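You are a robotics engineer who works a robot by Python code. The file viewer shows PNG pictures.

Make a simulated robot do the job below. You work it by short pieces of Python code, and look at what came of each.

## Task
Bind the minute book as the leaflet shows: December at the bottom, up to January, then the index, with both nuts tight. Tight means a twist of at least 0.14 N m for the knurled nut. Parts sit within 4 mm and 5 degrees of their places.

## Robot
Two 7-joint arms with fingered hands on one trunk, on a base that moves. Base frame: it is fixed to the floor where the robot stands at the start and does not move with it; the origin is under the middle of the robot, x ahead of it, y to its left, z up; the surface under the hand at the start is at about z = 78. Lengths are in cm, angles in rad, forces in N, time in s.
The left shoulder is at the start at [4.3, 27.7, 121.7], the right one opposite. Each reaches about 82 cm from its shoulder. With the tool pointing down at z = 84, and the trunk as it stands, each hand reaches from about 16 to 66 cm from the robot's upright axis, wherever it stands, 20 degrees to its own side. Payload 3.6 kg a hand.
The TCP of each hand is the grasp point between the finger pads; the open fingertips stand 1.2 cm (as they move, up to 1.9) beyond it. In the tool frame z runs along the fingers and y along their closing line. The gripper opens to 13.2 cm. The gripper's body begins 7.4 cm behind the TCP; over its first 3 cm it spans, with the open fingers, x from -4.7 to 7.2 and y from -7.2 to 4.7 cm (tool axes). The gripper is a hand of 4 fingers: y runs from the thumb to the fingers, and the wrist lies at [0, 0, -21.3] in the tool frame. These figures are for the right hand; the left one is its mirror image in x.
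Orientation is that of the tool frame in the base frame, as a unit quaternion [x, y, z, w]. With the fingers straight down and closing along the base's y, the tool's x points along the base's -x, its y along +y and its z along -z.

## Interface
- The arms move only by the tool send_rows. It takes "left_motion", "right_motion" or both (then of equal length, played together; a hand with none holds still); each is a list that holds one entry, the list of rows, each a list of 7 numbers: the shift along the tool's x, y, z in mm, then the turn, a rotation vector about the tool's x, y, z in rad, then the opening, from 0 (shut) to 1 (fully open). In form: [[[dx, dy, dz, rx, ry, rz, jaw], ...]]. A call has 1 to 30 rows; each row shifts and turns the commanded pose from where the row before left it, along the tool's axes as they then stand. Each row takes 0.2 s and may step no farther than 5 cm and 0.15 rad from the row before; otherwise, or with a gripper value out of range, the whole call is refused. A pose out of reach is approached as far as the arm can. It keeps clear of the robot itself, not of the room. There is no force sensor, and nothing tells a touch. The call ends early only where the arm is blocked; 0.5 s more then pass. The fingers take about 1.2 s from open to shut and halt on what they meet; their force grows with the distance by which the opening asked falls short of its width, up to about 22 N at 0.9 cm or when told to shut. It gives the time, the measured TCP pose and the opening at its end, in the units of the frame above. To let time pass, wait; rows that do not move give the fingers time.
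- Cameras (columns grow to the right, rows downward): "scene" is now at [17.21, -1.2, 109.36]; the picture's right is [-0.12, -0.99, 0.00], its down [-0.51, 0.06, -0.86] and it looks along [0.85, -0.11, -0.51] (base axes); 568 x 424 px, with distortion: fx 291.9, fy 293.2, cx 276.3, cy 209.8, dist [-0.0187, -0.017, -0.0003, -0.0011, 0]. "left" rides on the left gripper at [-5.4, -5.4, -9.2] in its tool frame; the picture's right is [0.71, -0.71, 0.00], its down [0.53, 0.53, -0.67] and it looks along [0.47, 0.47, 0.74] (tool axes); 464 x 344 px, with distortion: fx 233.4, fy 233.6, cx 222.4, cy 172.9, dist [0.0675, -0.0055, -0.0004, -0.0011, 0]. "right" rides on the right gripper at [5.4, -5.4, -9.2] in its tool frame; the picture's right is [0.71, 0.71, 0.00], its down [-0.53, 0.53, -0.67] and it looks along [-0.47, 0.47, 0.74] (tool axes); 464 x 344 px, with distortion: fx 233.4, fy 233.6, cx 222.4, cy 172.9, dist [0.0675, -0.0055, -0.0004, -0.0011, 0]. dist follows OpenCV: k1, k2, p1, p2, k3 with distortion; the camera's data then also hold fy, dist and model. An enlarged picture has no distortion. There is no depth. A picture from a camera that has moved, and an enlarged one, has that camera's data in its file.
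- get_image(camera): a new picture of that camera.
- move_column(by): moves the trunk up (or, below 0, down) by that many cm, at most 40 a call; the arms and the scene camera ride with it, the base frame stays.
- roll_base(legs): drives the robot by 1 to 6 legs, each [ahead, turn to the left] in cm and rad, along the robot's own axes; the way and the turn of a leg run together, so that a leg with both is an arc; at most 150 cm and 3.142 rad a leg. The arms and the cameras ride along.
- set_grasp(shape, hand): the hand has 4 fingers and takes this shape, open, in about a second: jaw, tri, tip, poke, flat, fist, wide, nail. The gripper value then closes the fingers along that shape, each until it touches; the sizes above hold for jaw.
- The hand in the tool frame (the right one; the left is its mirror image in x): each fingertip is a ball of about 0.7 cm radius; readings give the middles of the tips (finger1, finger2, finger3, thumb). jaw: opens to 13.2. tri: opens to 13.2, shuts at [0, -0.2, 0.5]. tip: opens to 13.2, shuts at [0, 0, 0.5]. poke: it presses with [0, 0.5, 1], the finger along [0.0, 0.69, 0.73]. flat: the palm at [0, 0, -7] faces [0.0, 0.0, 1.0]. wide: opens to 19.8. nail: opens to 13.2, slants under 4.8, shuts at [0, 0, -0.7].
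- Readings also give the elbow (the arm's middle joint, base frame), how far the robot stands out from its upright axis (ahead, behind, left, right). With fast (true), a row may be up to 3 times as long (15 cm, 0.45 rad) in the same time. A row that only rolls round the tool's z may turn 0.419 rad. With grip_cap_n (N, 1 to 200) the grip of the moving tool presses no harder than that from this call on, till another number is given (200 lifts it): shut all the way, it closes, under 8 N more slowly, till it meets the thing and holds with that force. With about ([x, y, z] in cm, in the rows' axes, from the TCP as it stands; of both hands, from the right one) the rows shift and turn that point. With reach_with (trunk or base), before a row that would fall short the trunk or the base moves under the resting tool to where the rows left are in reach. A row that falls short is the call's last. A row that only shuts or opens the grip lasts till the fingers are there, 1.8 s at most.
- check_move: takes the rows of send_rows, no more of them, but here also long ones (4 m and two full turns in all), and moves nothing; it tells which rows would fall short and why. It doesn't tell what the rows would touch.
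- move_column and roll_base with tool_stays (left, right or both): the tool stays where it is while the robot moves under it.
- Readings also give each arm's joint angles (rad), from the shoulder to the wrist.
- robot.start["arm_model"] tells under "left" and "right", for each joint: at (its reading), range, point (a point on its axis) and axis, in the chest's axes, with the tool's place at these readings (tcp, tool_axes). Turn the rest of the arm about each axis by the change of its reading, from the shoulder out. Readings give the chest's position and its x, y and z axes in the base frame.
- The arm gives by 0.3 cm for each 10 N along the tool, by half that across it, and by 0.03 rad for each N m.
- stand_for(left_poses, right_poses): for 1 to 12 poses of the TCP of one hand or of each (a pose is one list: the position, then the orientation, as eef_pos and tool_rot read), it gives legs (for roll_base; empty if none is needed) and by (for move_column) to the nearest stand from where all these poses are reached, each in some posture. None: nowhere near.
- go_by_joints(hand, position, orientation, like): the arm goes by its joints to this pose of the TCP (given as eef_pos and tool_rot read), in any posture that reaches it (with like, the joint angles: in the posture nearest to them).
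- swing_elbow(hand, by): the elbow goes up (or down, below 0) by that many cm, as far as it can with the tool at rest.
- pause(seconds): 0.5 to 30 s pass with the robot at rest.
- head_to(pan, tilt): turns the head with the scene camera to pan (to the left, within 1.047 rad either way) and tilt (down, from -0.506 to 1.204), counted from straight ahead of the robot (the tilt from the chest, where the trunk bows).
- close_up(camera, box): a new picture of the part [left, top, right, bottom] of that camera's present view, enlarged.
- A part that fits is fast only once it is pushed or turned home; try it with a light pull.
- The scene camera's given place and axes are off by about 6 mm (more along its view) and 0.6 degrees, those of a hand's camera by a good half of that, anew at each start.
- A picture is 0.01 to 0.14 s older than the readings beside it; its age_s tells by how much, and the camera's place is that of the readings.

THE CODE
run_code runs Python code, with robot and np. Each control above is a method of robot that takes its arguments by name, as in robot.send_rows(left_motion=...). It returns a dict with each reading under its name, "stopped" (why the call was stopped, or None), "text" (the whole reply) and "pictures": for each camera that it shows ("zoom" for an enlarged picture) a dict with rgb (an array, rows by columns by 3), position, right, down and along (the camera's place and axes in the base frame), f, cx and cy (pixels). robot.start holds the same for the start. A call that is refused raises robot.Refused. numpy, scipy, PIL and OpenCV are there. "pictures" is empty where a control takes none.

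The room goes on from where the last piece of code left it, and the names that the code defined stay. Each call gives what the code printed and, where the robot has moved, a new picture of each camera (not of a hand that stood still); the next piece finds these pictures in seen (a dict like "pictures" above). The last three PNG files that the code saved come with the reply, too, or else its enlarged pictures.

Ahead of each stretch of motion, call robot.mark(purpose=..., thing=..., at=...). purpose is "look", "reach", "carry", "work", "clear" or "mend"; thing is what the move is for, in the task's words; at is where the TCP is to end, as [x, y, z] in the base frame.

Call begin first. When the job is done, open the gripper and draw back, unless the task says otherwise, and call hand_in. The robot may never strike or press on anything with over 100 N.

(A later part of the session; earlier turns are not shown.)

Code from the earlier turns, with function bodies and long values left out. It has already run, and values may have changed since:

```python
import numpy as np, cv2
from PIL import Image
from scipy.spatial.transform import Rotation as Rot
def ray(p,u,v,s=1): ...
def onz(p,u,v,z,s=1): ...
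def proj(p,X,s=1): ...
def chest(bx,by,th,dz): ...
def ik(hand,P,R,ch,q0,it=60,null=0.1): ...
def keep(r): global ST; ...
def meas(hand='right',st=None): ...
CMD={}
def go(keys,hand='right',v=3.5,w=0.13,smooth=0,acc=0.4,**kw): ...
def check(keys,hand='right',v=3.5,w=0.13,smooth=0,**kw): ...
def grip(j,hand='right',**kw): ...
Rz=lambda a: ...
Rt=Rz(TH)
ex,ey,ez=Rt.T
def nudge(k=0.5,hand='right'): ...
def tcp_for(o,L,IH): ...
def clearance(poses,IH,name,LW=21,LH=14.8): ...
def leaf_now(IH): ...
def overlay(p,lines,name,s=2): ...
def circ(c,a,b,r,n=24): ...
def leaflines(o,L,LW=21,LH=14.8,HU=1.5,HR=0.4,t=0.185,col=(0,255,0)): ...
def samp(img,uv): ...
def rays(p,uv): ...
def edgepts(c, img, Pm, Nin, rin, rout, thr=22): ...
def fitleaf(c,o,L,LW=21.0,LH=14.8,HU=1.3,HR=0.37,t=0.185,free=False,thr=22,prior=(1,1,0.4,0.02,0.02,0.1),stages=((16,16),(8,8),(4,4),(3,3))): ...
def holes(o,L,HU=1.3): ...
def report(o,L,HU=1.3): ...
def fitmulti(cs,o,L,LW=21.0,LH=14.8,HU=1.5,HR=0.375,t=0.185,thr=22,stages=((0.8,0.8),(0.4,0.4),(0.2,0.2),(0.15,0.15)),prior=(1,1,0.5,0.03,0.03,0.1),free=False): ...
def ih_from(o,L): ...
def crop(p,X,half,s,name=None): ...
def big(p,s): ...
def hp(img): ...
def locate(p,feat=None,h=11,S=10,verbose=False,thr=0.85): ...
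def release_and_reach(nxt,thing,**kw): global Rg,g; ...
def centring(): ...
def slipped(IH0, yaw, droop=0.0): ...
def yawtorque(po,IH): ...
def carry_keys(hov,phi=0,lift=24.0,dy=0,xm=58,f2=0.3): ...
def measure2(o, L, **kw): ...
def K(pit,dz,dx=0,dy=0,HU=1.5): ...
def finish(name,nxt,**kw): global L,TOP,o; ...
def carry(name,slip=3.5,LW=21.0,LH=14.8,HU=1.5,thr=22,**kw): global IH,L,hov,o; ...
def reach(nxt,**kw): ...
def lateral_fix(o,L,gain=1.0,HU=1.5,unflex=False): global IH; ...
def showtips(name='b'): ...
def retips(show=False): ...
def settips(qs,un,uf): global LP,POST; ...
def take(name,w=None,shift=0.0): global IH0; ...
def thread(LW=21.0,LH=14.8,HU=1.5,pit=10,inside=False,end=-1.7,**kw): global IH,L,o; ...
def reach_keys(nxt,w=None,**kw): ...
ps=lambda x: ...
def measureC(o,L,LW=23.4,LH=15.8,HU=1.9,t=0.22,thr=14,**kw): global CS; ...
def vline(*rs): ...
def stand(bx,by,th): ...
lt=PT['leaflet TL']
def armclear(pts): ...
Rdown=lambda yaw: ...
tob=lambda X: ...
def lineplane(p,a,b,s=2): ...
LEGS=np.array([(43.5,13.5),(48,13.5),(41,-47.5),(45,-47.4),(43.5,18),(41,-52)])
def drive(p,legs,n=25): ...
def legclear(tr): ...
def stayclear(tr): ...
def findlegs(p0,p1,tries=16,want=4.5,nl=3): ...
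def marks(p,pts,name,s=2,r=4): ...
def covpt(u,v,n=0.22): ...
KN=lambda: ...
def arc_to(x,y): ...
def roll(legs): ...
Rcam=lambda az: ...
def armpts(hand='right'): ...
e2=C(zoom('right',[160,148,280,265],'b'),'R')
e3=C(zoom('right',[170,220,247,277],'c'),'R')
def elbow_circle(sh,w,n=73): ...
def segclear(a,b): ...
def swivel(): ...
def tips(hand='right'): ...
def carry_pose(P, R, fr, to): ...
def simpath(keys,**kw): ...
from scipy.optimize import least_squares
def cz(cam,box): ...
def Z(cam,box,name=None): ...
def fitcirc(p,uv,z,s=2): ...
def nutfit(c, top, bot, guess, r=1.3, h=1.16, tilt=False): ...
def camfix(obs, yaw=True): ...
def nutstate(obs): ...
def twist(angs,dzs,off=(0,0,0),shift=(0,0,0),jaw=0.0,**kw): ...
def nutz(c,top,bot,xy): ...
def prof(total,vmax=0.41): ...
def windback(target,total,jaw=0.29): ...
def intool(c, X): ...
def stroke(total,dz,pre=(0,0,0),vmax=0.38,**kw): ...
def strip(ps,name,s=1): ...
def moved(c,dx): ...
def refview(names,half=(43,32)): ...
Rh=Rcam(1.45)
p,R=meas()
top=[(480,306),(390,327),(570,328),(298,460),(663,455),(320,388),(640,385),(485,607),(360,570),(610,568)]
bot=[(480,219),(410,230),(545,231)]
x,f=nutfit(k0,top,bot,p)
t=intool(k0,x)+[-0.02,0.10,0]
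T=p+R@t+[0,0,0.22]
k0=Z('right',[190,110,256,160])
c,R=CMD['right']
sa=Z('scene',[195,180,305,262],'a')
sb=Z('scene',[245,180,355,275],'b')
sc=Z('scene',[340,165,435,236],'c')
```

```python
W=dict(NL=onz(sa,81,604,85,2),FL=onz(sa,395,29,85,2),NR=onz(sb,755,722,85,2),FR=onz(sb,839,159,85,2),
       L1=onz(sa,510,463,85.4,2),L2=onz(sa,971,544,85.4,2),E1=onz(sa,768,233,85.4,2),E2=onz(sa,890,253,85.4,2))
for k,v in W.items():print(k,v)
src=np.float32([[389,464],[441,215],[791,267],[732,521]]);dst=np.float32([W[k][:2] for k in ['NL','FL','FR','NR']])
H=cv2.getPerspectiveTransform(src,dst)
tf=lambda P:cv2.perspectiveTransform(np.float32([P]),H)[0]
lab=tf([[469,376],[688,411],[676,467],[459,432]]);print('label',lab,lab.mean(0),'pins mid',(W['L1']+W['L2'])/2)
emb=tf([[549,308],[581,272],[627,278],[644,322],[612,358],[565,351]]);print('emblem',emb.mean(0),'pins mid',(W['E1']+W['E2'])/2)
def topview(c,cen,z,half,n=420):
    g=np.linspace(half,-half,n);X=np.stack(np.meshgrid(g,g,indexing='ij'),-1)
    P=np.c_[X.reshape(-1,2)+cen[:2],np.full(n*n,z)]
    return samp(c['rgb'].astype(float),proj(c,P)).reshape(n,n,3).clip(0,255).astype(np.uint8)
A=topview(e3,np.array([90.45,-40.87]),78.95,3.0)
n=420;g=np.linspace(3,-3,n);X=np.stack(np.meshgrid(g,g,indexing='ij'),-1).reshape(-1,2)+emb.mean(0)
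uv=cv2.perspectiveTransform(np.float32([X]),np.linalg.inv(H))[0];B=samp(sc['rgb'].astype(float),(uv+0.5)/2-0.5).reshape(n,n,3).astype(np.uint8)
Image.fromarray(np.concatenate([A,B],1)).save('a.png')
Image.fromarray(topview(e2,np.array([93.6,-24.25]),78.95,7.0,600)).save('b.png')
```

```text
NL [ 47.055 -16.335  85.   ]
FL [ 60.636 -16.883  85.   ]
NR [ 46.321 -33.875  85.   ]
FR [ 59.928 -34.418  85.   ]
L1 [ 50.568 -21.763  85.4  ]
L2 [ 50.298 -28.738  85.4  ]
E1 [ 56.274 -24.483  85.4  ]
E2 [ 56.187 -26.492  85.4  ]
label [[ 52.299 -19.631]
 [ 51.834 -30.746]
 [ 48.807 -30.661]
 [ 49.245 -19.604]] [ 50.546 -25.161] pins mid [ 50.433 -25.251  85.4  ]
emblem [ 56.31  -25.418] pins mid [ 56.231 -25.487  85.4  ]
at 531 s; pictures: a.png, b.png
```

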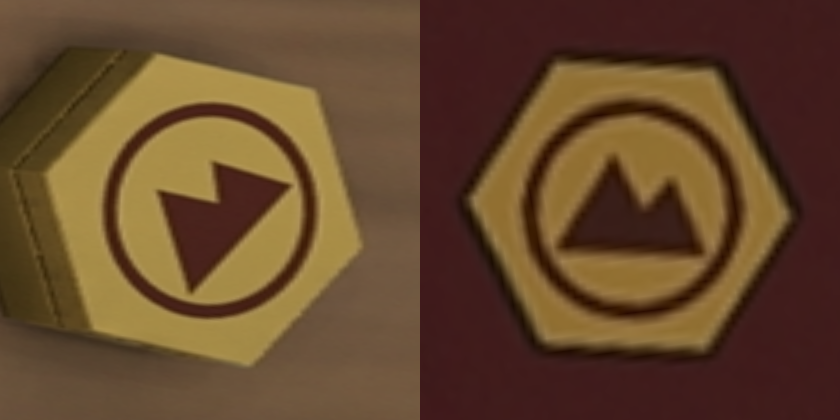

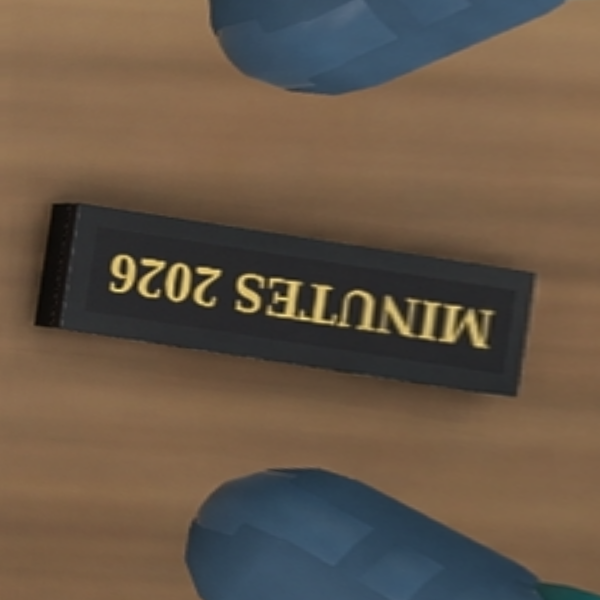

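```python
print(LEGS)
def edgeclear(a,b):
    S=np.array([a+(b-a)*t for t in np.linspace(0,1,40)]);q=(S-lt)@Rt
    return np.sqrt(q[:,0]**2+np.maximum(q[:,2],0)**2).min()
here=tuple(ST['robot x, y, heading'])
q0=np.array(ST['right_joint angles'])
for st in [(19,-33,1.3),(19.5,-30,1.3),(20,-27,1.3),(17,-29,1.15),(18.5,-26,1.2),(21,-20,1.3),(16.5,-35,1.25)]:
    tr=np.array([st]);ch=chest(*st,9.6);out=[]
    for P,az in [([93.6,-24.3,79.3],1.425),([90.45,-40.9,79.3],0.82),([50.43,-25.25,86.3],-1.61),([56.23,-25.5,86.3],-0.04)]:
        q,err,pp=ik('right',P,Rcam(az),ch,q0,it=80)
        w=np.array(P)+[0,0,21.4];sh=pp[1]
        best=max(edgeclear(e,w) for a,e in elbow_circle(sh,w))
        out.append((round(float(np.linalg.norm(w-sh)),1),round(float(best),1),round(float(err),2),q.round(1).tolist()))
    print(st,'legs',legclear(tr).round(1),'stays',round(stayclear(tr),1),sh.round(1))
    for o in out:print('    ',o)
```

```text
[[ 43.5  13.5]
 [ 48.   13.5]
 [ 41.  -47.5]
 [ 45.  -47.4]
 [ 43.5  18. ]
 [ 41.  -52. ]]
(19, -33, 1.3) legs 3.6 stays 3.7 [ 47.  -38.2 129.4]
     (56.3, 7.7, 0.0, [0.4, 1.3, -1.2, 0.9, -1.2, 0.8, -1.4])
     (52.2, 7.3, 0.0, [-0.0, 1.5, -1.2, 1.2, -0.8, 0.4, -1.1])
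     (26.1, 31.1, 0.0, [-0.4, 0.6, -0.5, 2.4, -2.8, 1.8, 2.8])
     (26.8, 25.3, 0.0, [0.1, 1.3, -1.0, 2.4, -2.5, 1.2, 1.7])
(19.5, -30, 1.3) legs 3.9 stays 3.4 [ 47.4 -35.4 129.4]
     (55.3, 8.2, 0.0, [0.3, 1.4, -1.2, 1.0, -1.2, 0.7, -1.4])
     (52.1, 7.3, 0.0, [-0.1, 1.6, -1.2, 1.2, -0.7, 0.4, -1.2])
     (24.8, 31.1, 0.06, [-0.5, 0.6, -0.4, 2.5, -2.9, 1.7, 2.7])
     (25.5, 25.3, 0.0, [-0.1, 1.3, -0.9, 2.5, -2.6, 1.2, 1.7])
(20, -27, 1.3) legs 4.2 stays 3.0 [ 47.8 -32.7 129.5]
     (54.4, 8.5, 0.0, [0.2, 1.4, -1.2, 1.1, -1.1, 0.7, -1.4])
     (52.1, 7.3, 0.0, [-0.2, 1.6, -1.1, 1.2, -0.6, 0.4, -1.3])
     (23.7, 31.1, 1.86, [-0.6, 0.7, -0.5, 2.5, -2.9, 1.6, 2.8])
     (24.5, 25.3, 0.0, [-0.2, 1.3, -0.9, 2.5, -2.7, 1.2, 1.7])
(17, -29, 1.15) legs 8.0 stays 4.5 [ 43.9 -38.1 129.5]
     (58.8, 5.8, 0.0, [0.6, 1.1, -1.2, 0.6, -1.2, 0.9, -1.6])
     (54.8, 6.3, 0.0, [0.2, 1.4, -1.2, 1.1, -1.0, 0.6, -1.1])
     (26.7, 31.1, 0.0, [-0.3, 0.8, -0.5, 2.4, -2.7, 1.7, 2.8])
     (28.0, 25.3, 0.0, [0.2, 1.3, -1.1, 2.4, -2.4, 1.2, 1.6])
(18.5, -26, 1.2) legs 7.3 stays 3.6 [ 45.7 -34.2 129.4]
     (56.4, 7.5, 0.0, [0.4, 1.3, -1.2, 0.9, -1.2, 0.8, -1.5])
     (53.6, 6.8, 0.0, [-0.0, 1.5, -1.2, 1.1, -0.8, 0.5, -1.2])
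     (24.6, 31.1, 0.0, [-0.5, 0.7, -0.4, 2.5, -2.8, 1.7, 2.7])
     (25.7, 25.3, 0.0, [-0.1, 1.4, -1.0, 2.5, -2.6, 1.2, 1.6])
(21, -20, 1.3) legs 5.1 stays 2.3 [ 48.5 -26.5 129.9]
     (53.1, 9.0, 0.0, [0.0, 1.5, -1.1, 1.2, -1.0, 0.5, -1.6])
     (53.0, 7.3, 0.0, [0.3, 1.5, -2.1, 1.2, -2.4, -0.5, 0.7])
     (22.7, 25.8, 9.09, [-0.9, 0.6, -0.4, 2.5, -2.9, 1.4, 2.6])
     (23.5, 22.9, 1.65, [-0.7, 1.3, -0.7, 2.5, -2.9, 1.1, 1.6])
(16.5, -35, 1.25) legs 5.7 stays 5.6 [ 44.3 -41.2 129.5]
     (59.5, 5.1, 0.0, [0.6, 1.1, -1.2, 0.5, -1.2, 0.9, -1.6])
     (54.5, 6.4, 0.0, [0.1, 1.5, -1.2, 1.1, -1.0, 0.6, -1.1])
     (28.3, 31.1, 0.0, [-0.2, 0.7, -0.5, 2.4, -2.6, 1.7, 2.8])
     (29.4, 25.3, 0.0, [0.3, 1.3, -1.1, 2.3, -2.4, 1.2, 1.7])
at 531 s; pictures: none, as the robot has not moved
```

```python
PLACE=here
LGB=[[13.0,0.0],[5.5,0.33]]
tr=drive(here,LGB);print(tr[-1],legclear(tr),stayclear(tr))
LAB=np.array([93.6,-24.28,79.0]);lyaw=np.radians(81.65)
robot.mark(purpose='reach',thing='label',at=[93.6,-24.3,79.3])
r=roll(LGB);print(ST['right_elbow'],ST['right_joint angles'],swivel())
def getaz():
    p,R=meas();return np.arctan2(*(R@np.array([1,-1,0]))[[1,0]])
az0=getaz();az1=lyaw-np.pi;f=lambda t:Rcam(az0+t*(az1-az0));print(az0,az1)
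keys=[([68,4,109],f(0.3),0.47),([83,-13,113],f(0.65),0.47),([94,-24.3,111],f(0.92),0.47),([93.6,-24.28,98],f(1),0.47),([93.6,-24.28,85],f(1),0.47)]
check(keys,smooth=4,v=4);simpath(keys,smooth=4,v=4)
```

```text
[ 19.134 -23.951   1.294] 5.968892258352248 3.2800866593171207
None [20.28, -24.57, 1.287] [58.23, 15.29, 93.37]
[71.28, -6.9, 128.17] [1.318, 0.862, -1.658, 1.52, -1.6, 1.094, 0.314] 70.63293779960502
1.114710594356756 -1.716531319336423
28 every row is in reach
right fingertips at the last pose, as now bent (base frame): [[90.9, -26.3, 84.4], [91.6, -21.5, 84.3], [96.3, -22.2, 84.4], [95.6, -27.0, 84.4]]
[58.8 14.6 94.3] [ 1.32  0.9  -1.64  1.56 -1.6   1.11  0.36] 0.0 [ 72.  -8. 129.] 25.8
[61.5 11.5 98.6] [ 1.35  1.07 -1.61  1.73 -1.58  1.16  0.59] 0.0 [ 75. -11. 132.] 26.6
[ 64.5   8.1 103.3] [ 1.39  1.26 -1.58  1.87 -1.53  1.22  0.8 ] 0.0 [ 77. -16. 135.] 28.1
[ 67.5   4.6 107.8] [ 1.42  1.44 -1.53  1.97 -1.46  1.28  0.97] 0.0 [ 78. -21. 137.] 29.9
[ 71.2   0.4 109.8] [ 1.4   1.62 -1.5   2.03 -1.42  1.31  1.11] 0.0 [ 79. -27. 138.] 30.0
[ 75.1  -4.  110.9] [ 1.35  1.8  -1.48  2.05 -1.39  1.3   1.21] 0.0 [ 78. -32. 139.] 29.1
[ 79.   -8.4 111.9] [ 1.29  1.95 -1.46  2.03 -1.34  1.3   1.28] 0.0 [ 77. -36. 140.] 29.0
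[ 82.9 -12.8 112.7] [ 1.22  2.08 -1.45  1.97 -1.29  1.28  1.34] 0.0 [ 76. -40. 141.] 29.6
[ 86.6 -16.7 112.3] [ 1.13  2.15 -1.47  1.88 -1.24  1.23  1.41] 0.0 [ 74. -42. 142.] 29.6
[ 90.3 -20.5 111.7] [ 1.05  2.18 -1.5   1.76 -1.17  1.18  1.47] 0.0 [ 74. -42. 143.] 29.8
[ 93.6 -23.9 109.5] [ 0.96  2.17 -1.56  1.63 -1.08  1.09  1.54] 0.0 [ 74. -42. 143.] 29.0
[ 93.7 -24.3 101.7] [ 0.84  2.04 -1.66  1.6  -1.05  0.86  1.68] 0.0 [ 76. -39. 141.] 22.2
[ 93.6 -24.3  93.7] [ 0.72  1.86 -1.71  1.51 -0.99  0.67  1.71] 0.0 [ 78. -36. 137.] 16.1
[ 93.6 -24.3  86.6] [ 0.59  1.67 -1.7   1.35 -0.91  0.56  1.65] 0.0 [ 79. -34. 131.] 12.2
[ 93.6 -24.3  85. ] [ 0.54  1.63 -1.66  1.31 -0.91  0.55  1.64] 0.0 [ 80. -33. 130.] 11.5
at 534 s; pictures: scene, right, left
```

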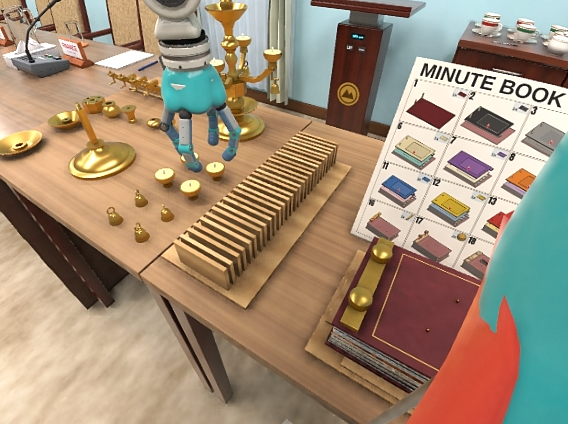

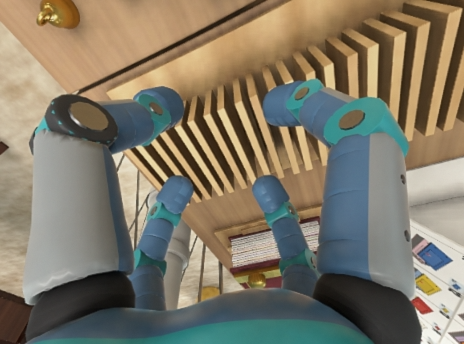

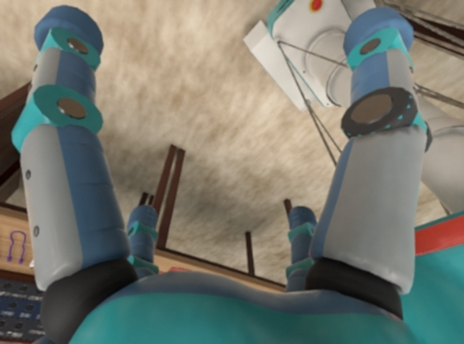

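```python
keys=[([68,4,108],f(0.3),0.47),([83,-13,112],f(0.65),0.47),([94,-24.3,109],f(0.92),0.47),([93.6,-24.28,99],f(1),0.47),([93.6,-24.28,91],f(1),0.47)]
go(keys,smooth=4,v=4,w=0.145)
print(ST['right_elbow'],ST['right_joint angles'],'swivel',swivel(),'clear',armclear(armpts()))
h1=Z('right',[110,0,340,172],'a')
```

```text
t 539.0 rows 24 pos [ 93.82 -24.19  90.83] err [ 0.22  0.09 -0.17] rot err deg [0.109 0.036 0.437] w 6.11 stopped None
[79.15, -33.82, 135.27] [0.972, 1.775, -2.07, 1.44, -0.864, 0.583, 1.611] swivel 26.882462414329876 clear 14.69122726000839
at 539 s; pictures: scene, right, a.png
```

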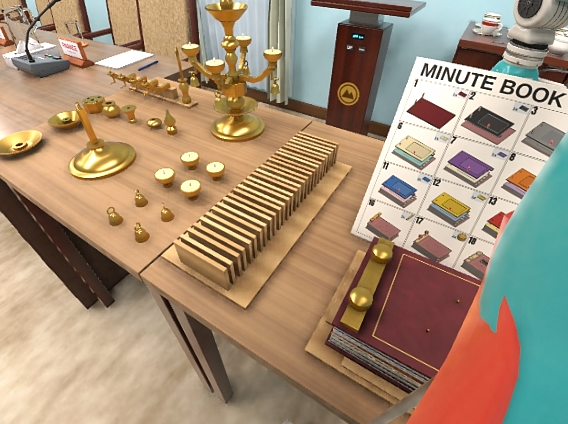

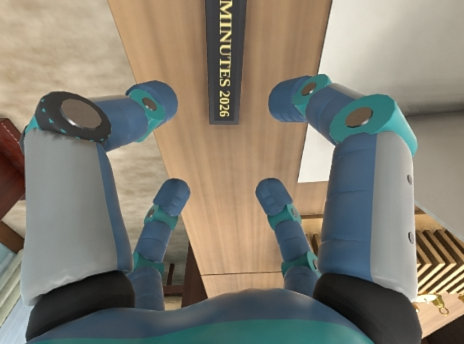

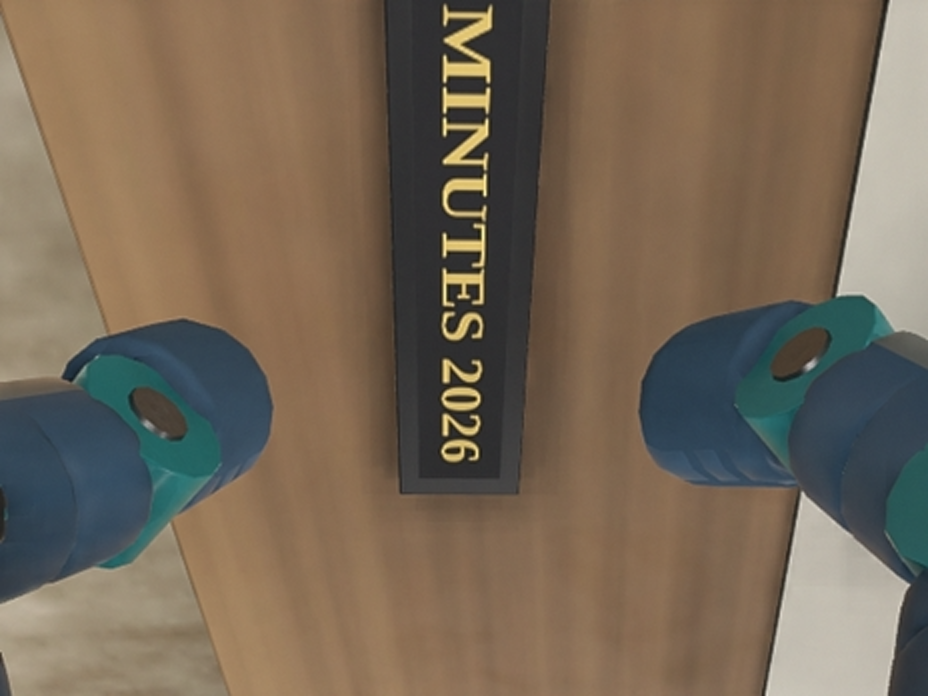

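```python
a,b,c_,d=[onz(h1,*uv,79.0,2) for uv in [(400,493),(518,493),(385,0),(549,0)]];print(a,b,c_,d,np.linalg.norm(a-b))
e=(a+b)/2;ld=e-(c_+d)/2;ld/=np.linalg.norm(ld);lyaw=np.arctan2(ld[1],ld[0]);LAB=e-ld*5.42;print(LAB,np.degrees(lyaw))
Rl=Rcam(lyaw-np.pi);nudge(0.5)
go([([LAB[0],LAB[1],82.0],Rl,0.46)],v=3)
print(ST['right_elbow'],'swivel',swivel(),'clear',armclear(armpts()))
h1=Z('right',[60,0,390,246],'a')
```

```text
[ 95.841 -19.67   79.   ] [ 92.934 -19.252  79.   ] [ 94.347 -29.554  79.   ] [ 91.443 -29.144  79.   ] 2.9373540514661984
[ 93.579 -24.821  79.   ] 81.41448157618258
t 540.3 rows 5 pos [ 93.85 -24.84  82.06] err [ 0.271 -0.019  0.06 ] rot err deg [-0.218 -0.072  0.202] w 6.11 stopped None
[80.06, -30.28, 128.19] swivel 16.90191512052725 clear 10.216976390735795
at 540 s; pictures: scene, right, a.png
```

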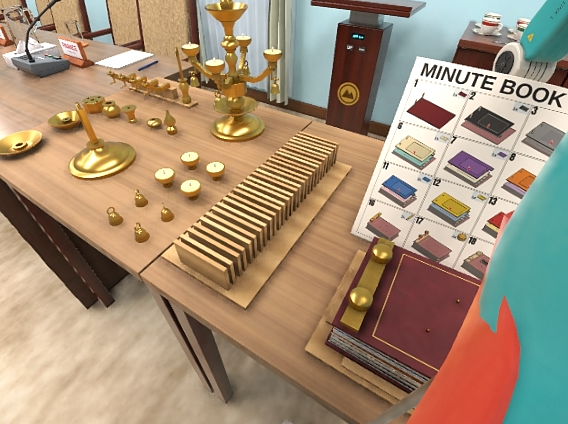

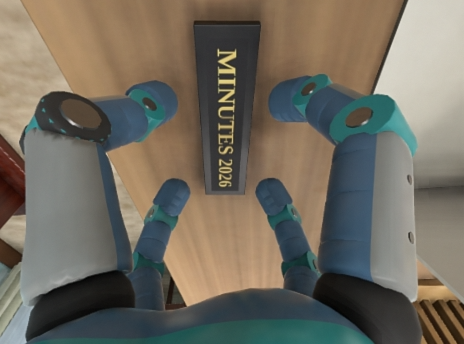

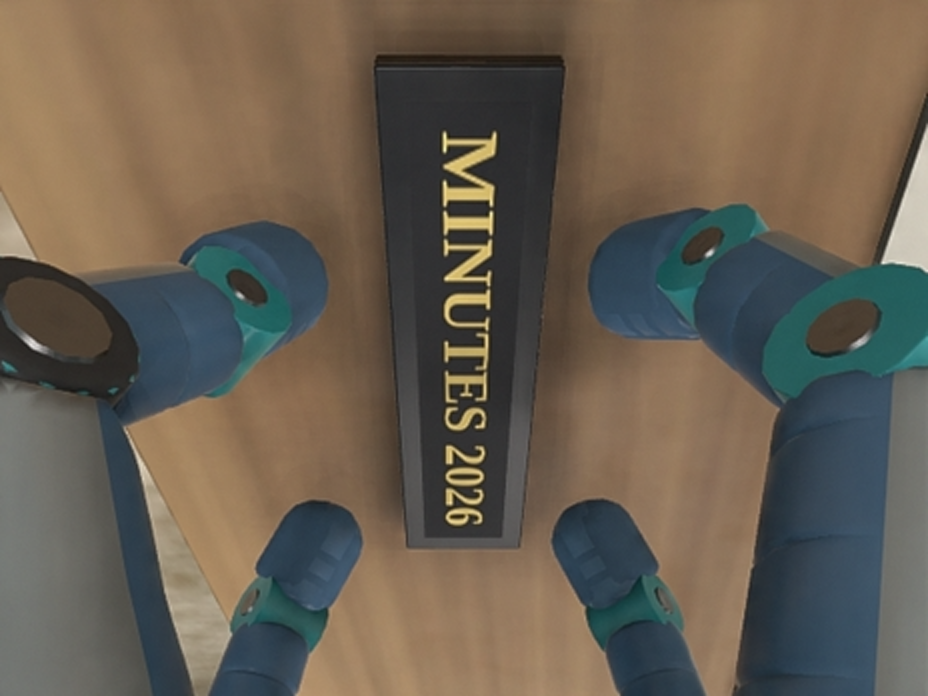

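```python
p,R=meas()
for z in [78.9,79.0,79.1]:
    P4=np.array([onz(h1,*uv,z,2) for uv in [(407,547),(520,547),(565,68),(374,68)]]);print(z,P4.mean(0),np.linalg.norm(P4-np.roll(P4,1,0),axis=1))
print('bottom',onz(h1,376,55,78.05,2),onz(h1,563,55,78.05,2),onz(h1,374,68,79.0,2),onz(h1,565,68,79.0,2))
P4=np.array([onz(h1,*uv,79.0,2) for uv in [(407,547),(520,547),(565,68),(374,68)]])
ld=P4[:2].mean(0)-P4[2:].mean(0);lyaw=np.arctan2(ld[1],ld[0]);t=intool(h1,P4.mean(0))+[-0.02,0.1,0];LAB=p+R@t;print(np.degrees(lyaw),LAB,t)
Rl=Rcam(lyaw-np.pi);nudge(0.6)
go([([LAB[0],LAB[1],80.6],Rl),([LAB[0],LAB[1],79.3],Rl,0.43)],v=1.2,smooth=0.4)
print(tips(),armclear(armpts()))
h1=Z('right',[60,0,390,246],'a')
```

```text
78.9 [ 93.628 -24.614  78.9  ] [10.886  2.971 10.891  2.978]
79.0 [ 93.621 -24.676  79.   ] [10.797  2.946 10.802  2.954]
79.1 [ 93.613 -24.738  79.1  ] [10.708  2.922 10.713  2.929]
bottom [ 94.323 -30.257  78.05 ] [ 91.273 -29.801  78.05 ] [ 94.276 -30.234  79.   ] [ 91.355 -29.797  79.   ]
81.42107766450061 [ 93.763 -24.572  79.11 ] [-0.094  0.278  2.949]
t 541.6 rows 4 pos [ 93.52 -24.43  79.3 ] err [-0.243  0.142  0.   ] rot err deg [ 0.037  0.254 -0.421] w 5.76 stopped None
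[[ 90.77  -26.5    78.781]
 [ 91.502 -21.655  78.781]
 [ 96.279 -22.411  78.749]
 [ 95.665 -27.283  78.769]] 8.849299452450419
at 542 s; pictures: scene, right, a.png
```

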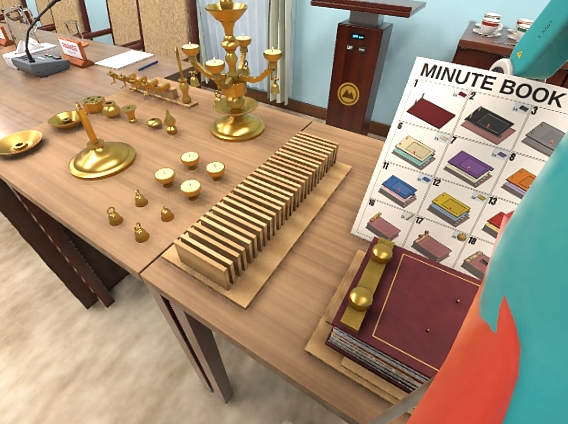

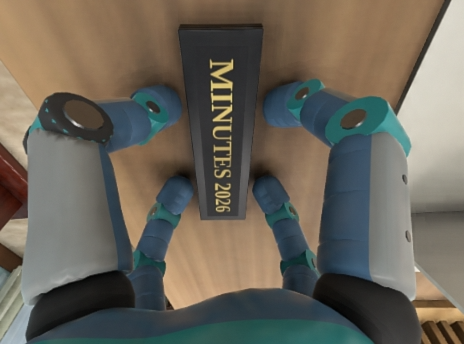

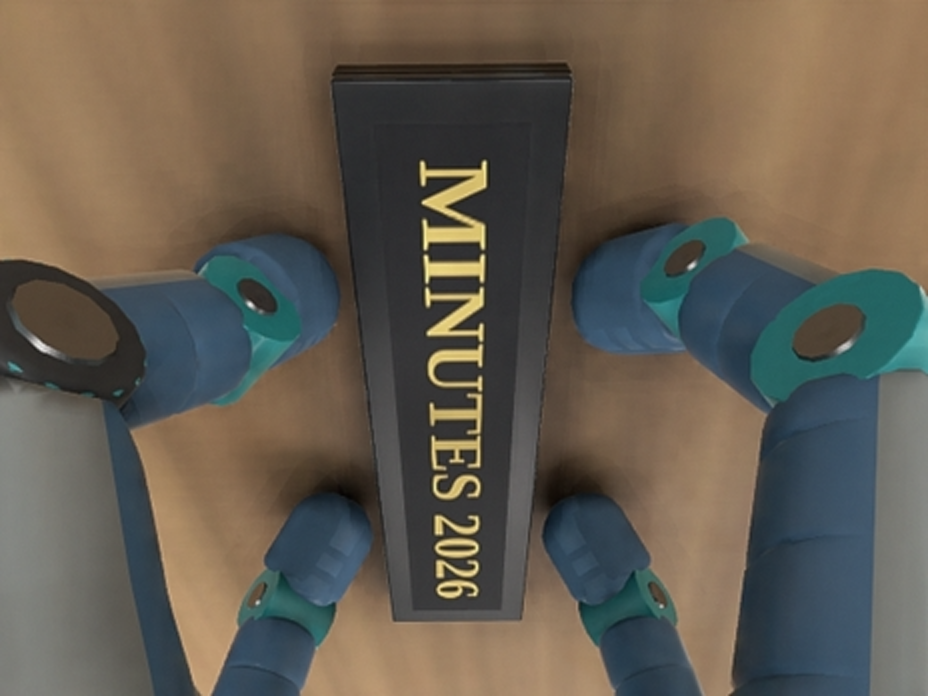

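```python
grip(0.0,grip_cap_n=12);print(ST['right_fingertips'])
robot.mark(purpose='carry',thing='label',at=[50.43,-25.25,86.3])
c=CMD['right'][0].copy()
go([(c+[0.2,0,4.0],Rl)],v=1.6);print(ST['right_fingertips'])
h1=Z('right',[60,0,390,246],'a')
```

```text
t 542.7 rows 1 pos [ 93.52 -24.42  79.27] err [-0.243  0.152 -0.03 ] rot err deg [ 0.037  0.254 -0.421] w 4.46 stopped None
[[2.68, -0.01, 0.46], [0.05, 2.68, 0.46], [-2.78, 0.03, 0.39], [-0.02, -2.75, 0.51]]
t 544.2 rows 5 pos [ 93.6  -24.68  83.31] err [-0.363 -0.108  0.01 ] rot err deg [ 0.037  0.254 -0.421] w 4.47 stopped None
[[2.61, -0.03, 0.39], [-0.01, 2.59, 0.53], [-2.69, -0.05, 0.4], [-0.01, -2.79, 0.39]]
at 544 s; pictures: scene, right, a.png
```

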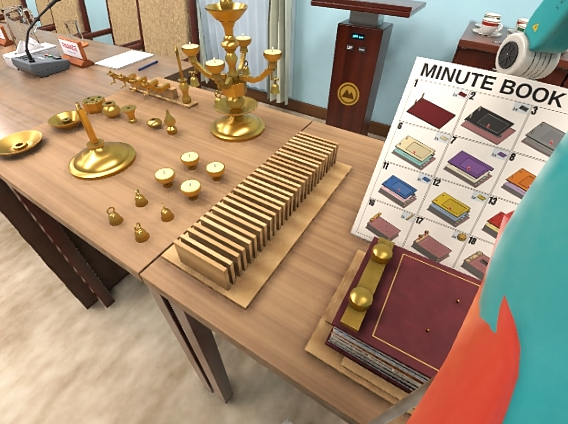

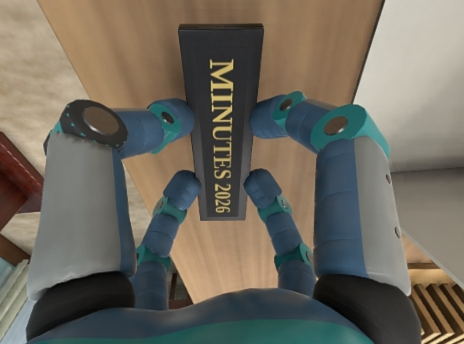

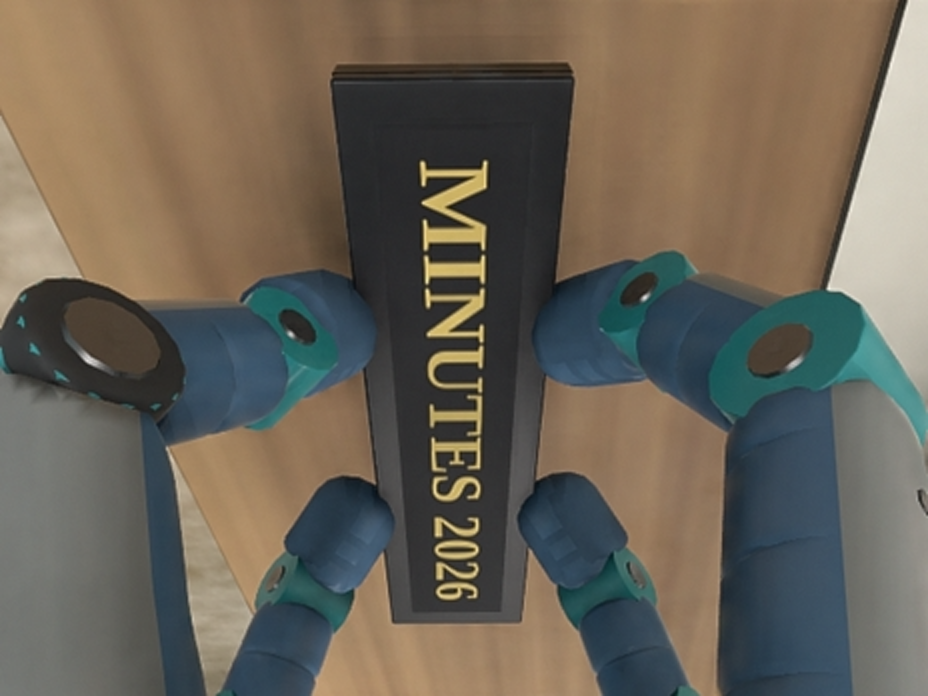

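```python
here=tuple(ST['robot x, y, heading'])
LGP=[[-5.5,-0.32],[-12.5,0.0]];tr=drive(here,LGP);endst=tr[-1]+[-0.8,0.2,0];print(tr[-1],legclear(tr),stayclear(tr))
LM=(W['L1']+W['L2'])/2;cd=W['NL']-W['NR'];cyaw=np.arctan2(cd[1],cd[0]);print(LM,np.degrees(cyaw))
Ph,Rh=carry_pose([LM[0],LM[1],91.5],Rcam(cyaw),here,endst);print(Ph)
az0=lyaw-np.pi;az1=cyaw+here[2]-endst[2];f=lambda t:Rcam(az0+t*(az1-az0))
keys=[([93.7,-24.3,109],f(0.28)),([82,-14,112],f(0.52)),([66,-3,106],f(0.76)),(Ph,Rh)]
check(keys,smooth=4,v=4);simpath(keys,smooth=4,v=4)
```

```text
[ 10.831 -39.806   0.967] 5.015569486482132 2.1109045889120637
[ 50.433 -25.251  85.4  ] 87.60575367123101
[54.115  1.766 91.5  ]
30 every row is in reach
right fingertips at the last pose, as now bent (base frame): [[55.3, 4.3, 91.1], [56.3, 0.7, 91.0], [52.7, -0.3, 91.1], [51.6, 3.4, 91.1]]
[ 94.  -24.6  84.6] [ 0.72  1.6  -1.93  1.28 -0.72  0.5   1.47] 0.0 [ 80. -32. 130.] 11.6
[ 93.9 -24.5  90.4] [ 0.79  1.77 -1.87  1.43 -0.9   0.59  1.37] 0.0 [ 79. -34. 135.] 14.4
[ 93.8 -24.4  96.9] [ 0.83  1.93 -1.76  1.55 -1.01  0.74  1.19] 0.0 [ 78. -37. 138.] 18.5
[ 93.8 -24.4 103.3] [ 0.86  2.07 -1.64  1.61 -1.05  0.9   0.97] 0.0 [ 76. -40. 141.] 23.6
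[ 92.9 -23.6 108.5] [ 0.88  2.16 -1.52  1.67 -1.07  1.04  0.76] 0.0 [ 74. -41. 143.] 27.9
[ 89.8 -20.9 110. ] [ 0.87  2.18 -1.42  1.79 -1.13  1.08  0.66] 0.0 [ 74. -42. 144.] 28.1
[ 86.4 -17.9 110.9] [ 0.87  2.18 -1.32  1.91 -1.18  1.11  0.58] 0.0 [ 74. -41. 144.] 28.1
[ 82.9 -14.8 111.6] [ 0.88  2.14 -1.23  2.01 -1.23  1.16  0.5 ] 0.0 [ 74. -40. 144.] 28.5
[ 78.6 -11.7 110.7] [ 0.88  2.06 -1.15  2.11 -1.3   1.18  0.47] 0.0 [ 76. -39. 142.] 27.8
[ 73.9  -8.5 109. ] [ 0.87  1.92 -1.08  2.19 -1.41  1.22  0.46] 0.0 [ 78. -36. 140.] 27.1
[ 69.2  -5.2 107.2] [ 0.89  1.73 -1.05  2.24 -1.52  1.3   0.44] 0.0 [ 79. -31. 136.] 27.6
[ 65.   -2.6 104.6] [ 0.92  1.54 -1.08  2.25 -1.64  1.35  0.37] 0.0 [ 80. -27. 132.] 26.5
[ 61.4  -1.2 100.4] [ 0.91  1.37 -1.16  2.23 -1.78  1.35  0.25] 0.0 [ 79. -23. 129.] 23.6
[58.   0.2 96.2] [ 0.91  1.21 -1.25  2.17 -1.9   1.34  0.11] 0.0 [ 78. -19. 125.] 20.7
[54.8  1.5 92.4] [ 0.92  1.06 -1.34  2.09 -2.    1.31 -0.04] 0.0 [ 76. -16. 122.] 18.7
[54.1  1.8 91.5] [ 0.93  1.03 -1.37  2.07 -2.01  1.29 -0.07] 0.0 [ 76. -15. 122.] 18.6
at 544 s; pictures: scene
```

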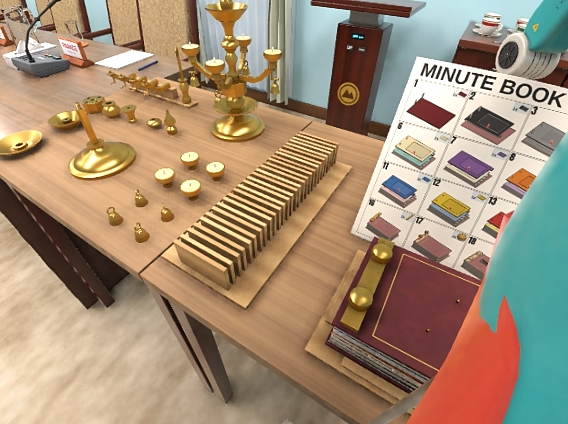

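```python
go(keys,smooth=4,v=4,w=0.145)
print(ST['right_elbow'],ST['right_joint angles'],armclear(armpts()))
assert ST['right_elbow'][2]>112
r=roll(LGP)
h1=Z('right',[0,0,464,344],'a');s1=Z('scene',[190,150,360,278],'b')
```

```text
t 550.0 rows 27 pos [53.96  2.11 91.49] err [-0.155  0.344 -0.01 ] rot err deg [ 0.139  0.215 -0.271] w 4.44 stopped None
[75.33, -12.23, 126.77] [1.21, 1.045, -1.689, 2.082, -1.93, 1.091, 0.028] 22.681142720349648
None [11.16, -39.06, 0.961] [50.86, -24.3, 91.51]
at 553 s; pictures: scene, right, left, a.png, b.png
```

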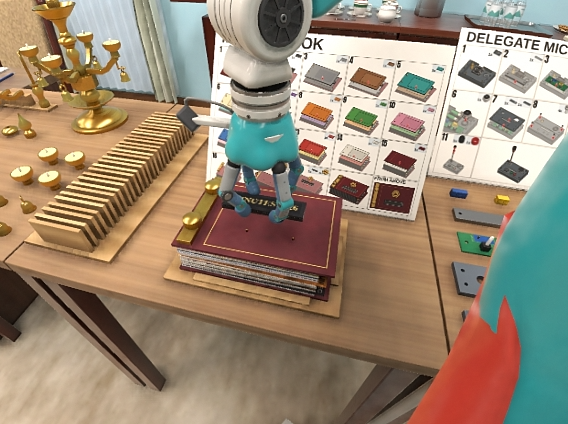

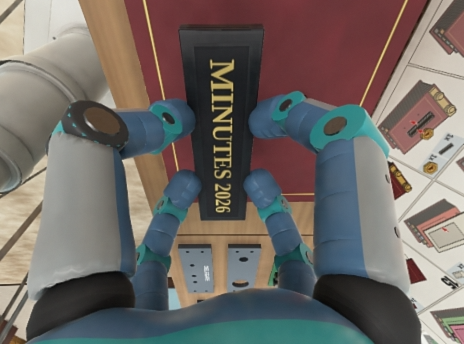

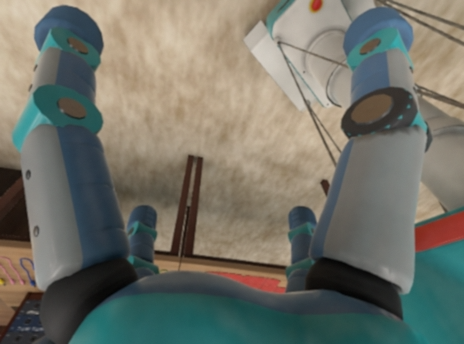

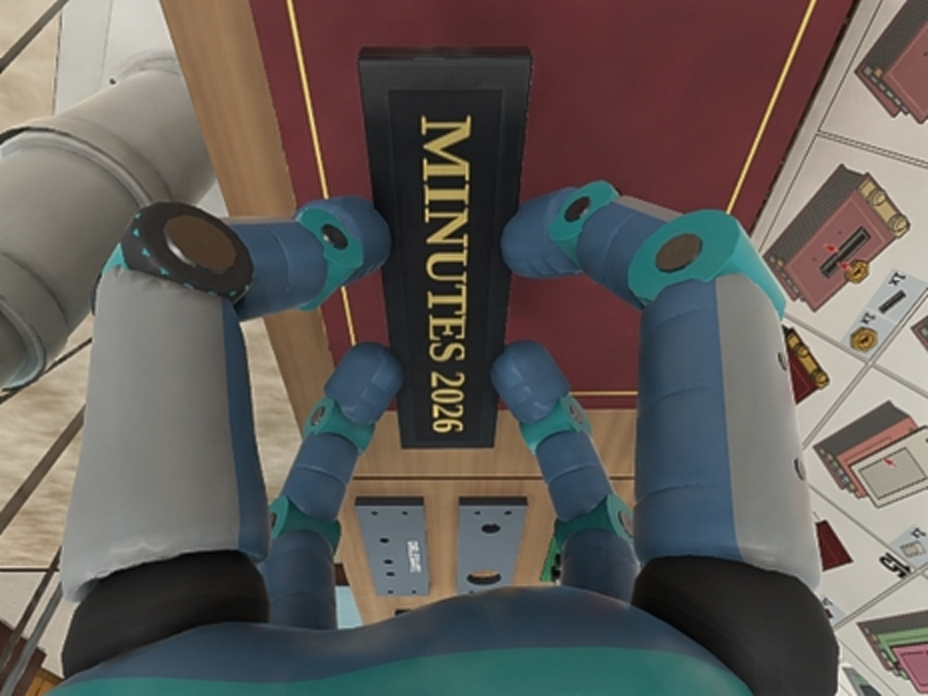

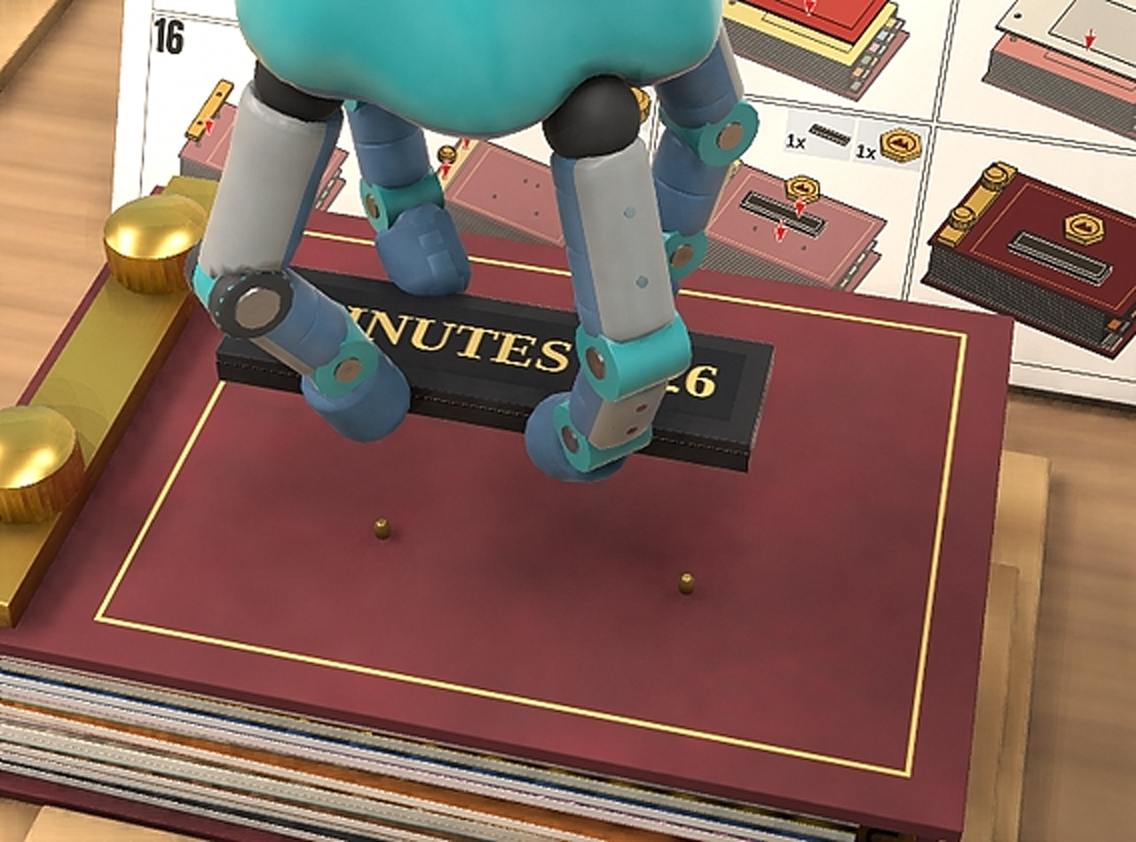

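```python
la=Z('right',[170,10,276,90],'a');lb=Z('right',[180,175,266,239],'b')
def goldpts(c,A,B,n=60,win=14):
    # centre of the gold line near the projected segment A-B, in 1x pixels
    img=c['rgb'].astype(float);P=A+(B-A)*np.linspace(0.03,0.97,n)[:,None];u=proj(c,P);t=proj(c,P+(B-A)*0.002)-u;t/=np.linalg.norm(t,axis=1,keepdims=True);nn=np.c_[-t[:,1],t[:,0]]
    s=np.arange(-win,win+0.01,0.25);out=[]
    z=(P-np.array(c['position']))@np.array(c['along'])
    for k in range(n):
        if z[k]<1 or not(win<u[k,0]<img.shape[1]-win and 2<u[k,1]<img.shape[0]-2):continue
        V=samp(img,u[k]+nn[k]*s[:,None]);g=V[:,1];i=g.argmax();bg=np.median(g)
        if g[i]-bg<60 or V[i,0]<V[i,2]+40:continue
        lo=i;hi=i;h=(g[i]+bg)/2
        while lo>0 and g[lo]>h:lo-=1
        while hi<len(s)-1 and g[hi]>h:hi+=1
        if lo<10 or hi>len(s)-11:continue
        ok=all(V[j,0]>1.35*V[j,1] and V[j,0]>1.2*V[j,2] for j in (lo-9,hi+9))
        if not ok:continue
        w=np.clip(g[lo-3:hi+4]-bg,0,None);out.append(u[k]+nn[k]*(w@s[lo-3:hi+4])/w.sum())
    return out
LINES=[('NL','NR'),('FL','FR'),('NR','FR'),('NL','FL')]
def moved6(c,x):
    q=dict(c);q['position']=np.array(c['position'])+x[:3];M=Rot.from_rotvec(x[3:6]).as_matrix()
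    for k in ['right','down','along']:q[k]=M@np.array(c[k])
    return q
def linefix(cs,win=14,extra=[]):
    obs=[(c,u,a,b) for c in cs for a,b in LINES for u in goldpts(c,W[a],W[b],n=120,win=win)]
    rs=[ray(c,u[0],u[1],1)[1] for c,u,a,b in obs];o=np.array(cs[0]['position'])
    nrm=[np.cross(ez,W[b]-W[a])/np.linalg.norm(W[b]-W[a]) for c,u,a,b in obs]
    def res(x):
        M=Rot.from_rotvec(x[3:6]).as_matrix();out=[]
        for d,n_,(c,u,a,b) in zip(rs,nrm,obs):
            d=M@d;X=o+x[:3]+d*(85-o[2]-x[2])/d[2];out.append((X-W[a])@n_/0.02)
        for c,u,v,X in extra: out+=list(np.cross(X-(o+x[:3]),M@ray(c,u,v,2)[1])/0.01)
        return out+list(x[:3]/0.3)+list(x[3:6]/[0.002,0.002,0.01])
    s=least_squares(res,np.zeros(6),loss='soft_l1')
    from collections import Counter
    print(Counter((a,b) for c,u,a,b in obs),'rms',round(np.std(s.fun[:len(obs)])*0.02,4),s.x[:3],np.degrees(s.x[3:]));return s.x
qs=[Z('right',b) for b in ([100,0,240,104],[320,0,460,104],[130,110,270,214],[230,150,370,254])]
xh=linefix(qs,win=25)
s2=Z('scene',[210,185,315,263],'c');xs=linefix([s1,s2],win=10)
```

```text
Counter({('NL', 'NR'): 61, ('FL', 'FR'): 42, ('NR', 'FR'): 28}) rms 0.0023 [ 0.079 -0.15  -0.171] [-0.309  0.06   0.005]
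Counter({('NL', 'NR'): 212, ('FL', 'FR'): 134, ('NR', 'FR'): 120, ('NL', 'FL'): 112}) rms 0.0056 [ 0.162 -0.033  0.051] [-0.021  0.192  0.037]
at 553 s; pictures: a.png, b.png, c.png
```

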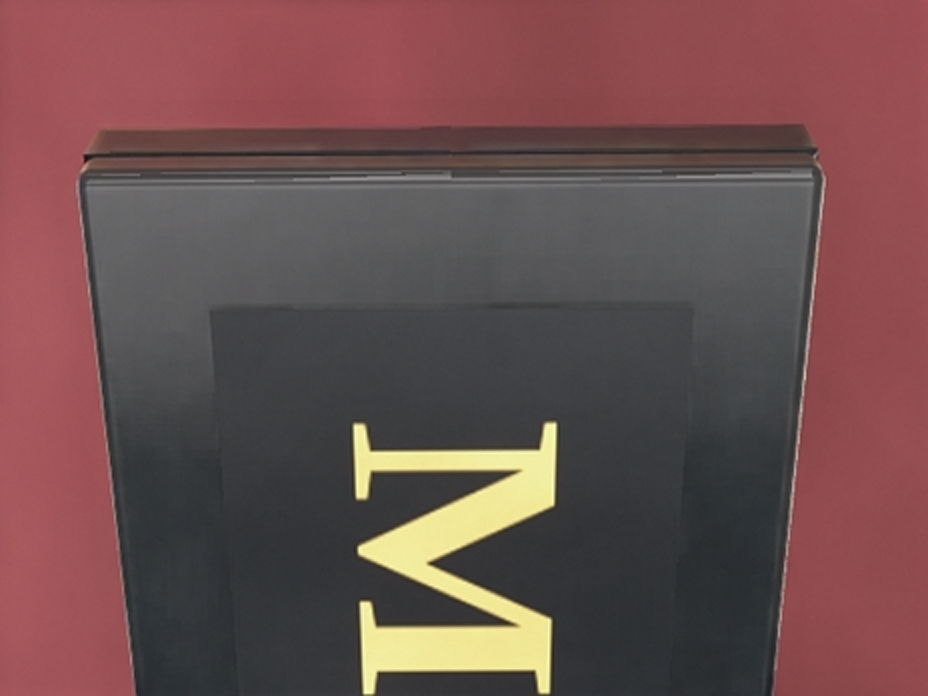

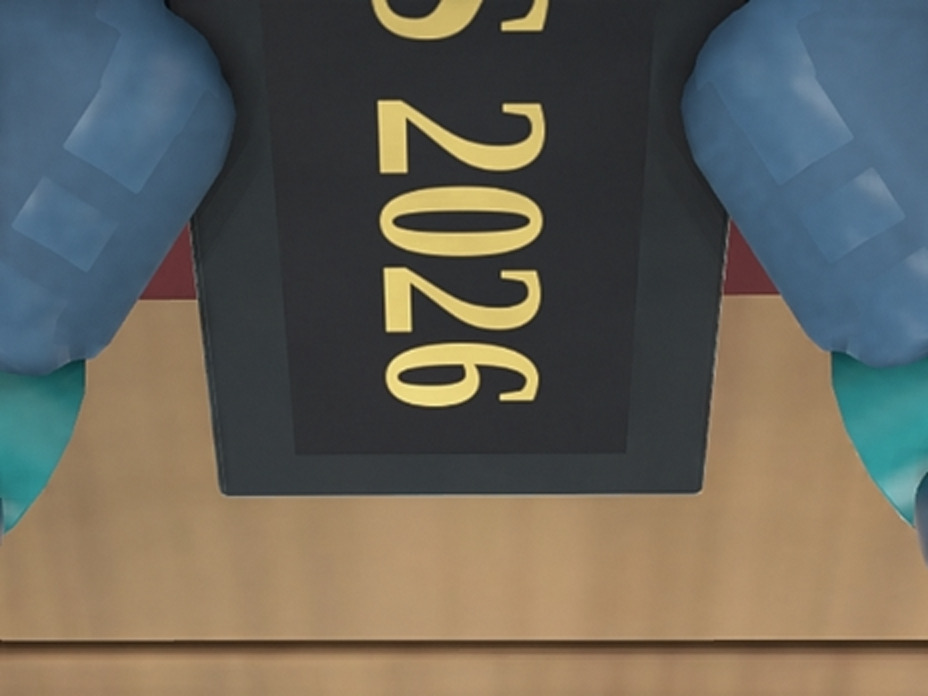

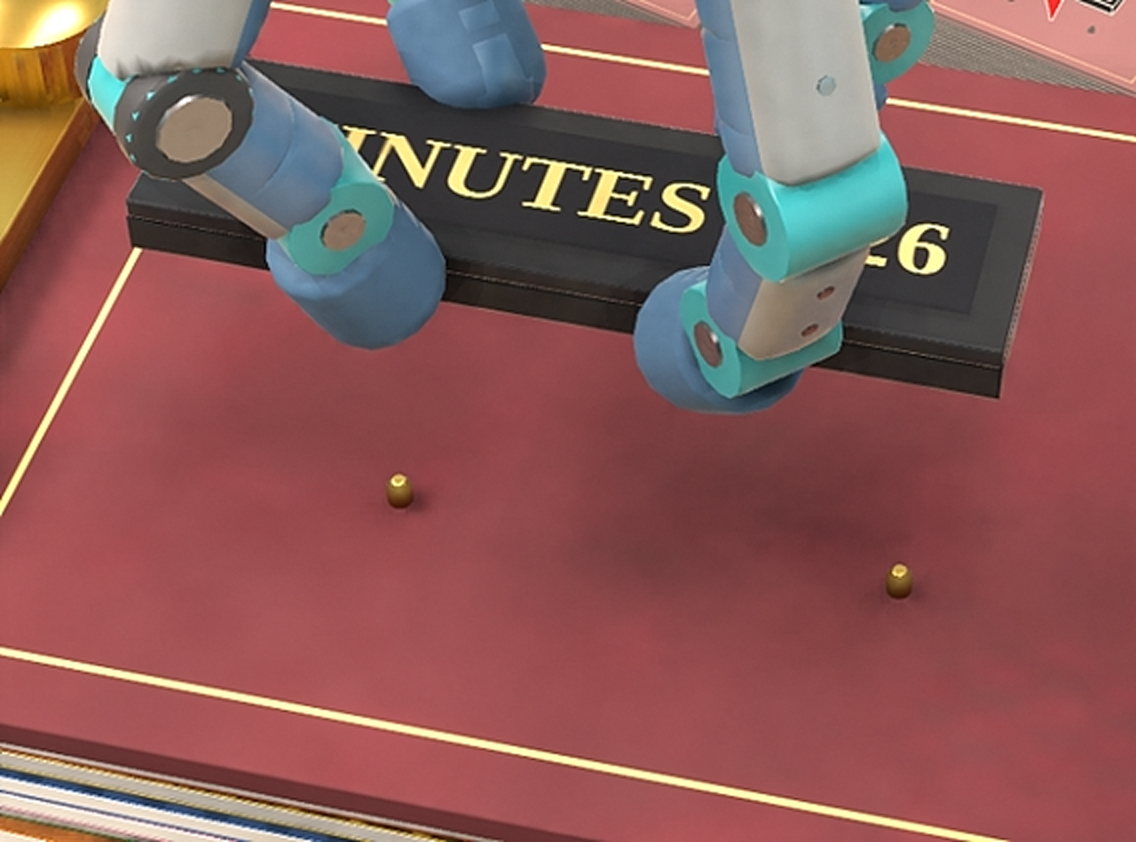

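```python
sm=moved6(s2,xs);lam=moved6(la,xh);lbm=moved6(lb,xh)
print('pins',onz(sm,398,481,85.4,2),W['L1'],onz(sm,899,571,85.4,2),W['L2'])
# label frame: a toward the M end, b to the left of that (toward -x), top face at 0
def labfit(obs,x0):
    def res(x):
        M=Rot.from_rotvec([x[4],x[5],0]).as_matrix()@Rz(x[3]);o=[]
        for c,u,v,(sa_,sb_,sz) in obs:
            X=x[:3]+M@[sa_*x[6]/2,sb_*x[7]/2,-sz*x[8]];o0,d=ray(c,u,v,2);o+=list(np.cross(X-o0,d))
        return o+[(x[6]-10.8)*0.05,(x[7]-2.95)*0.05,(x[8]-1.0)*0.02,x[4]*0.5,x[5]*0.5]
    s=least_squares(res,x0);print(s.x[:3],'yaw',np.degrees(s.x[3:6]),s.x[6:],'res',np.abs(s.fun).max().round(3));return s.x
oh=lambda a,b:[(a,79,173,(1,1,0)),(a,826,168,(1,-1,0)),(a,98,129,(1,1,1)),(a,806,123,(1,-1,1)),(b,219,496,(-1,1,0)),(b,703,493,(-1,-1,0))]
os_=[(sm,127,204,(1,1,0)),(sm,131,245,(1,1,1)),(sm,1003,356,(-1,1,0)),(sm,999,398,(-1,1,1)),(sm,1043,190,(-1,-1,0))]
x0=np.r_[meas()[0],cyaw,0,0,10.8,2.95,1.0]
xa=labfit(oh(lam,lbm),x0);xb=labfit(os_,x0);xl=labfit(oh(lam,lbm)+os_,x0)
print('target',LM,np.degrees(cyaw),np.degrees(np.arctan2(*(W['L1']-W['L2'])[[1,0]])),meas()[0])
```

```text
pins [ 50.576 -21.789  85.4  ] [ 50.568 -21.763  85.4  ] [ 50.291 -28.765  85.4  ] [ 50.298 -28.738  85.4  ]
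[ 50.733 -24.387  91.206] yaw [87.171  0.191  0.166] [10.79   2.938  0.746] res 0.009
[ 50.331 -24.635  91.419] yaw [87.61   0.476  0.872] [10.777  2.99   0.683] res 0.009
[ 50.731 -24.519  91.029] yaw [87.195  0.008  0.212] [10.976  2.986  0.704] res 0.023
target [ 50.433 -25.251  85.4  ] 87.60575367123101 87.78798622398321 [ 50.86 -24.3   91.51]
at 553 s; pictures: none, as the robot has not moved
```

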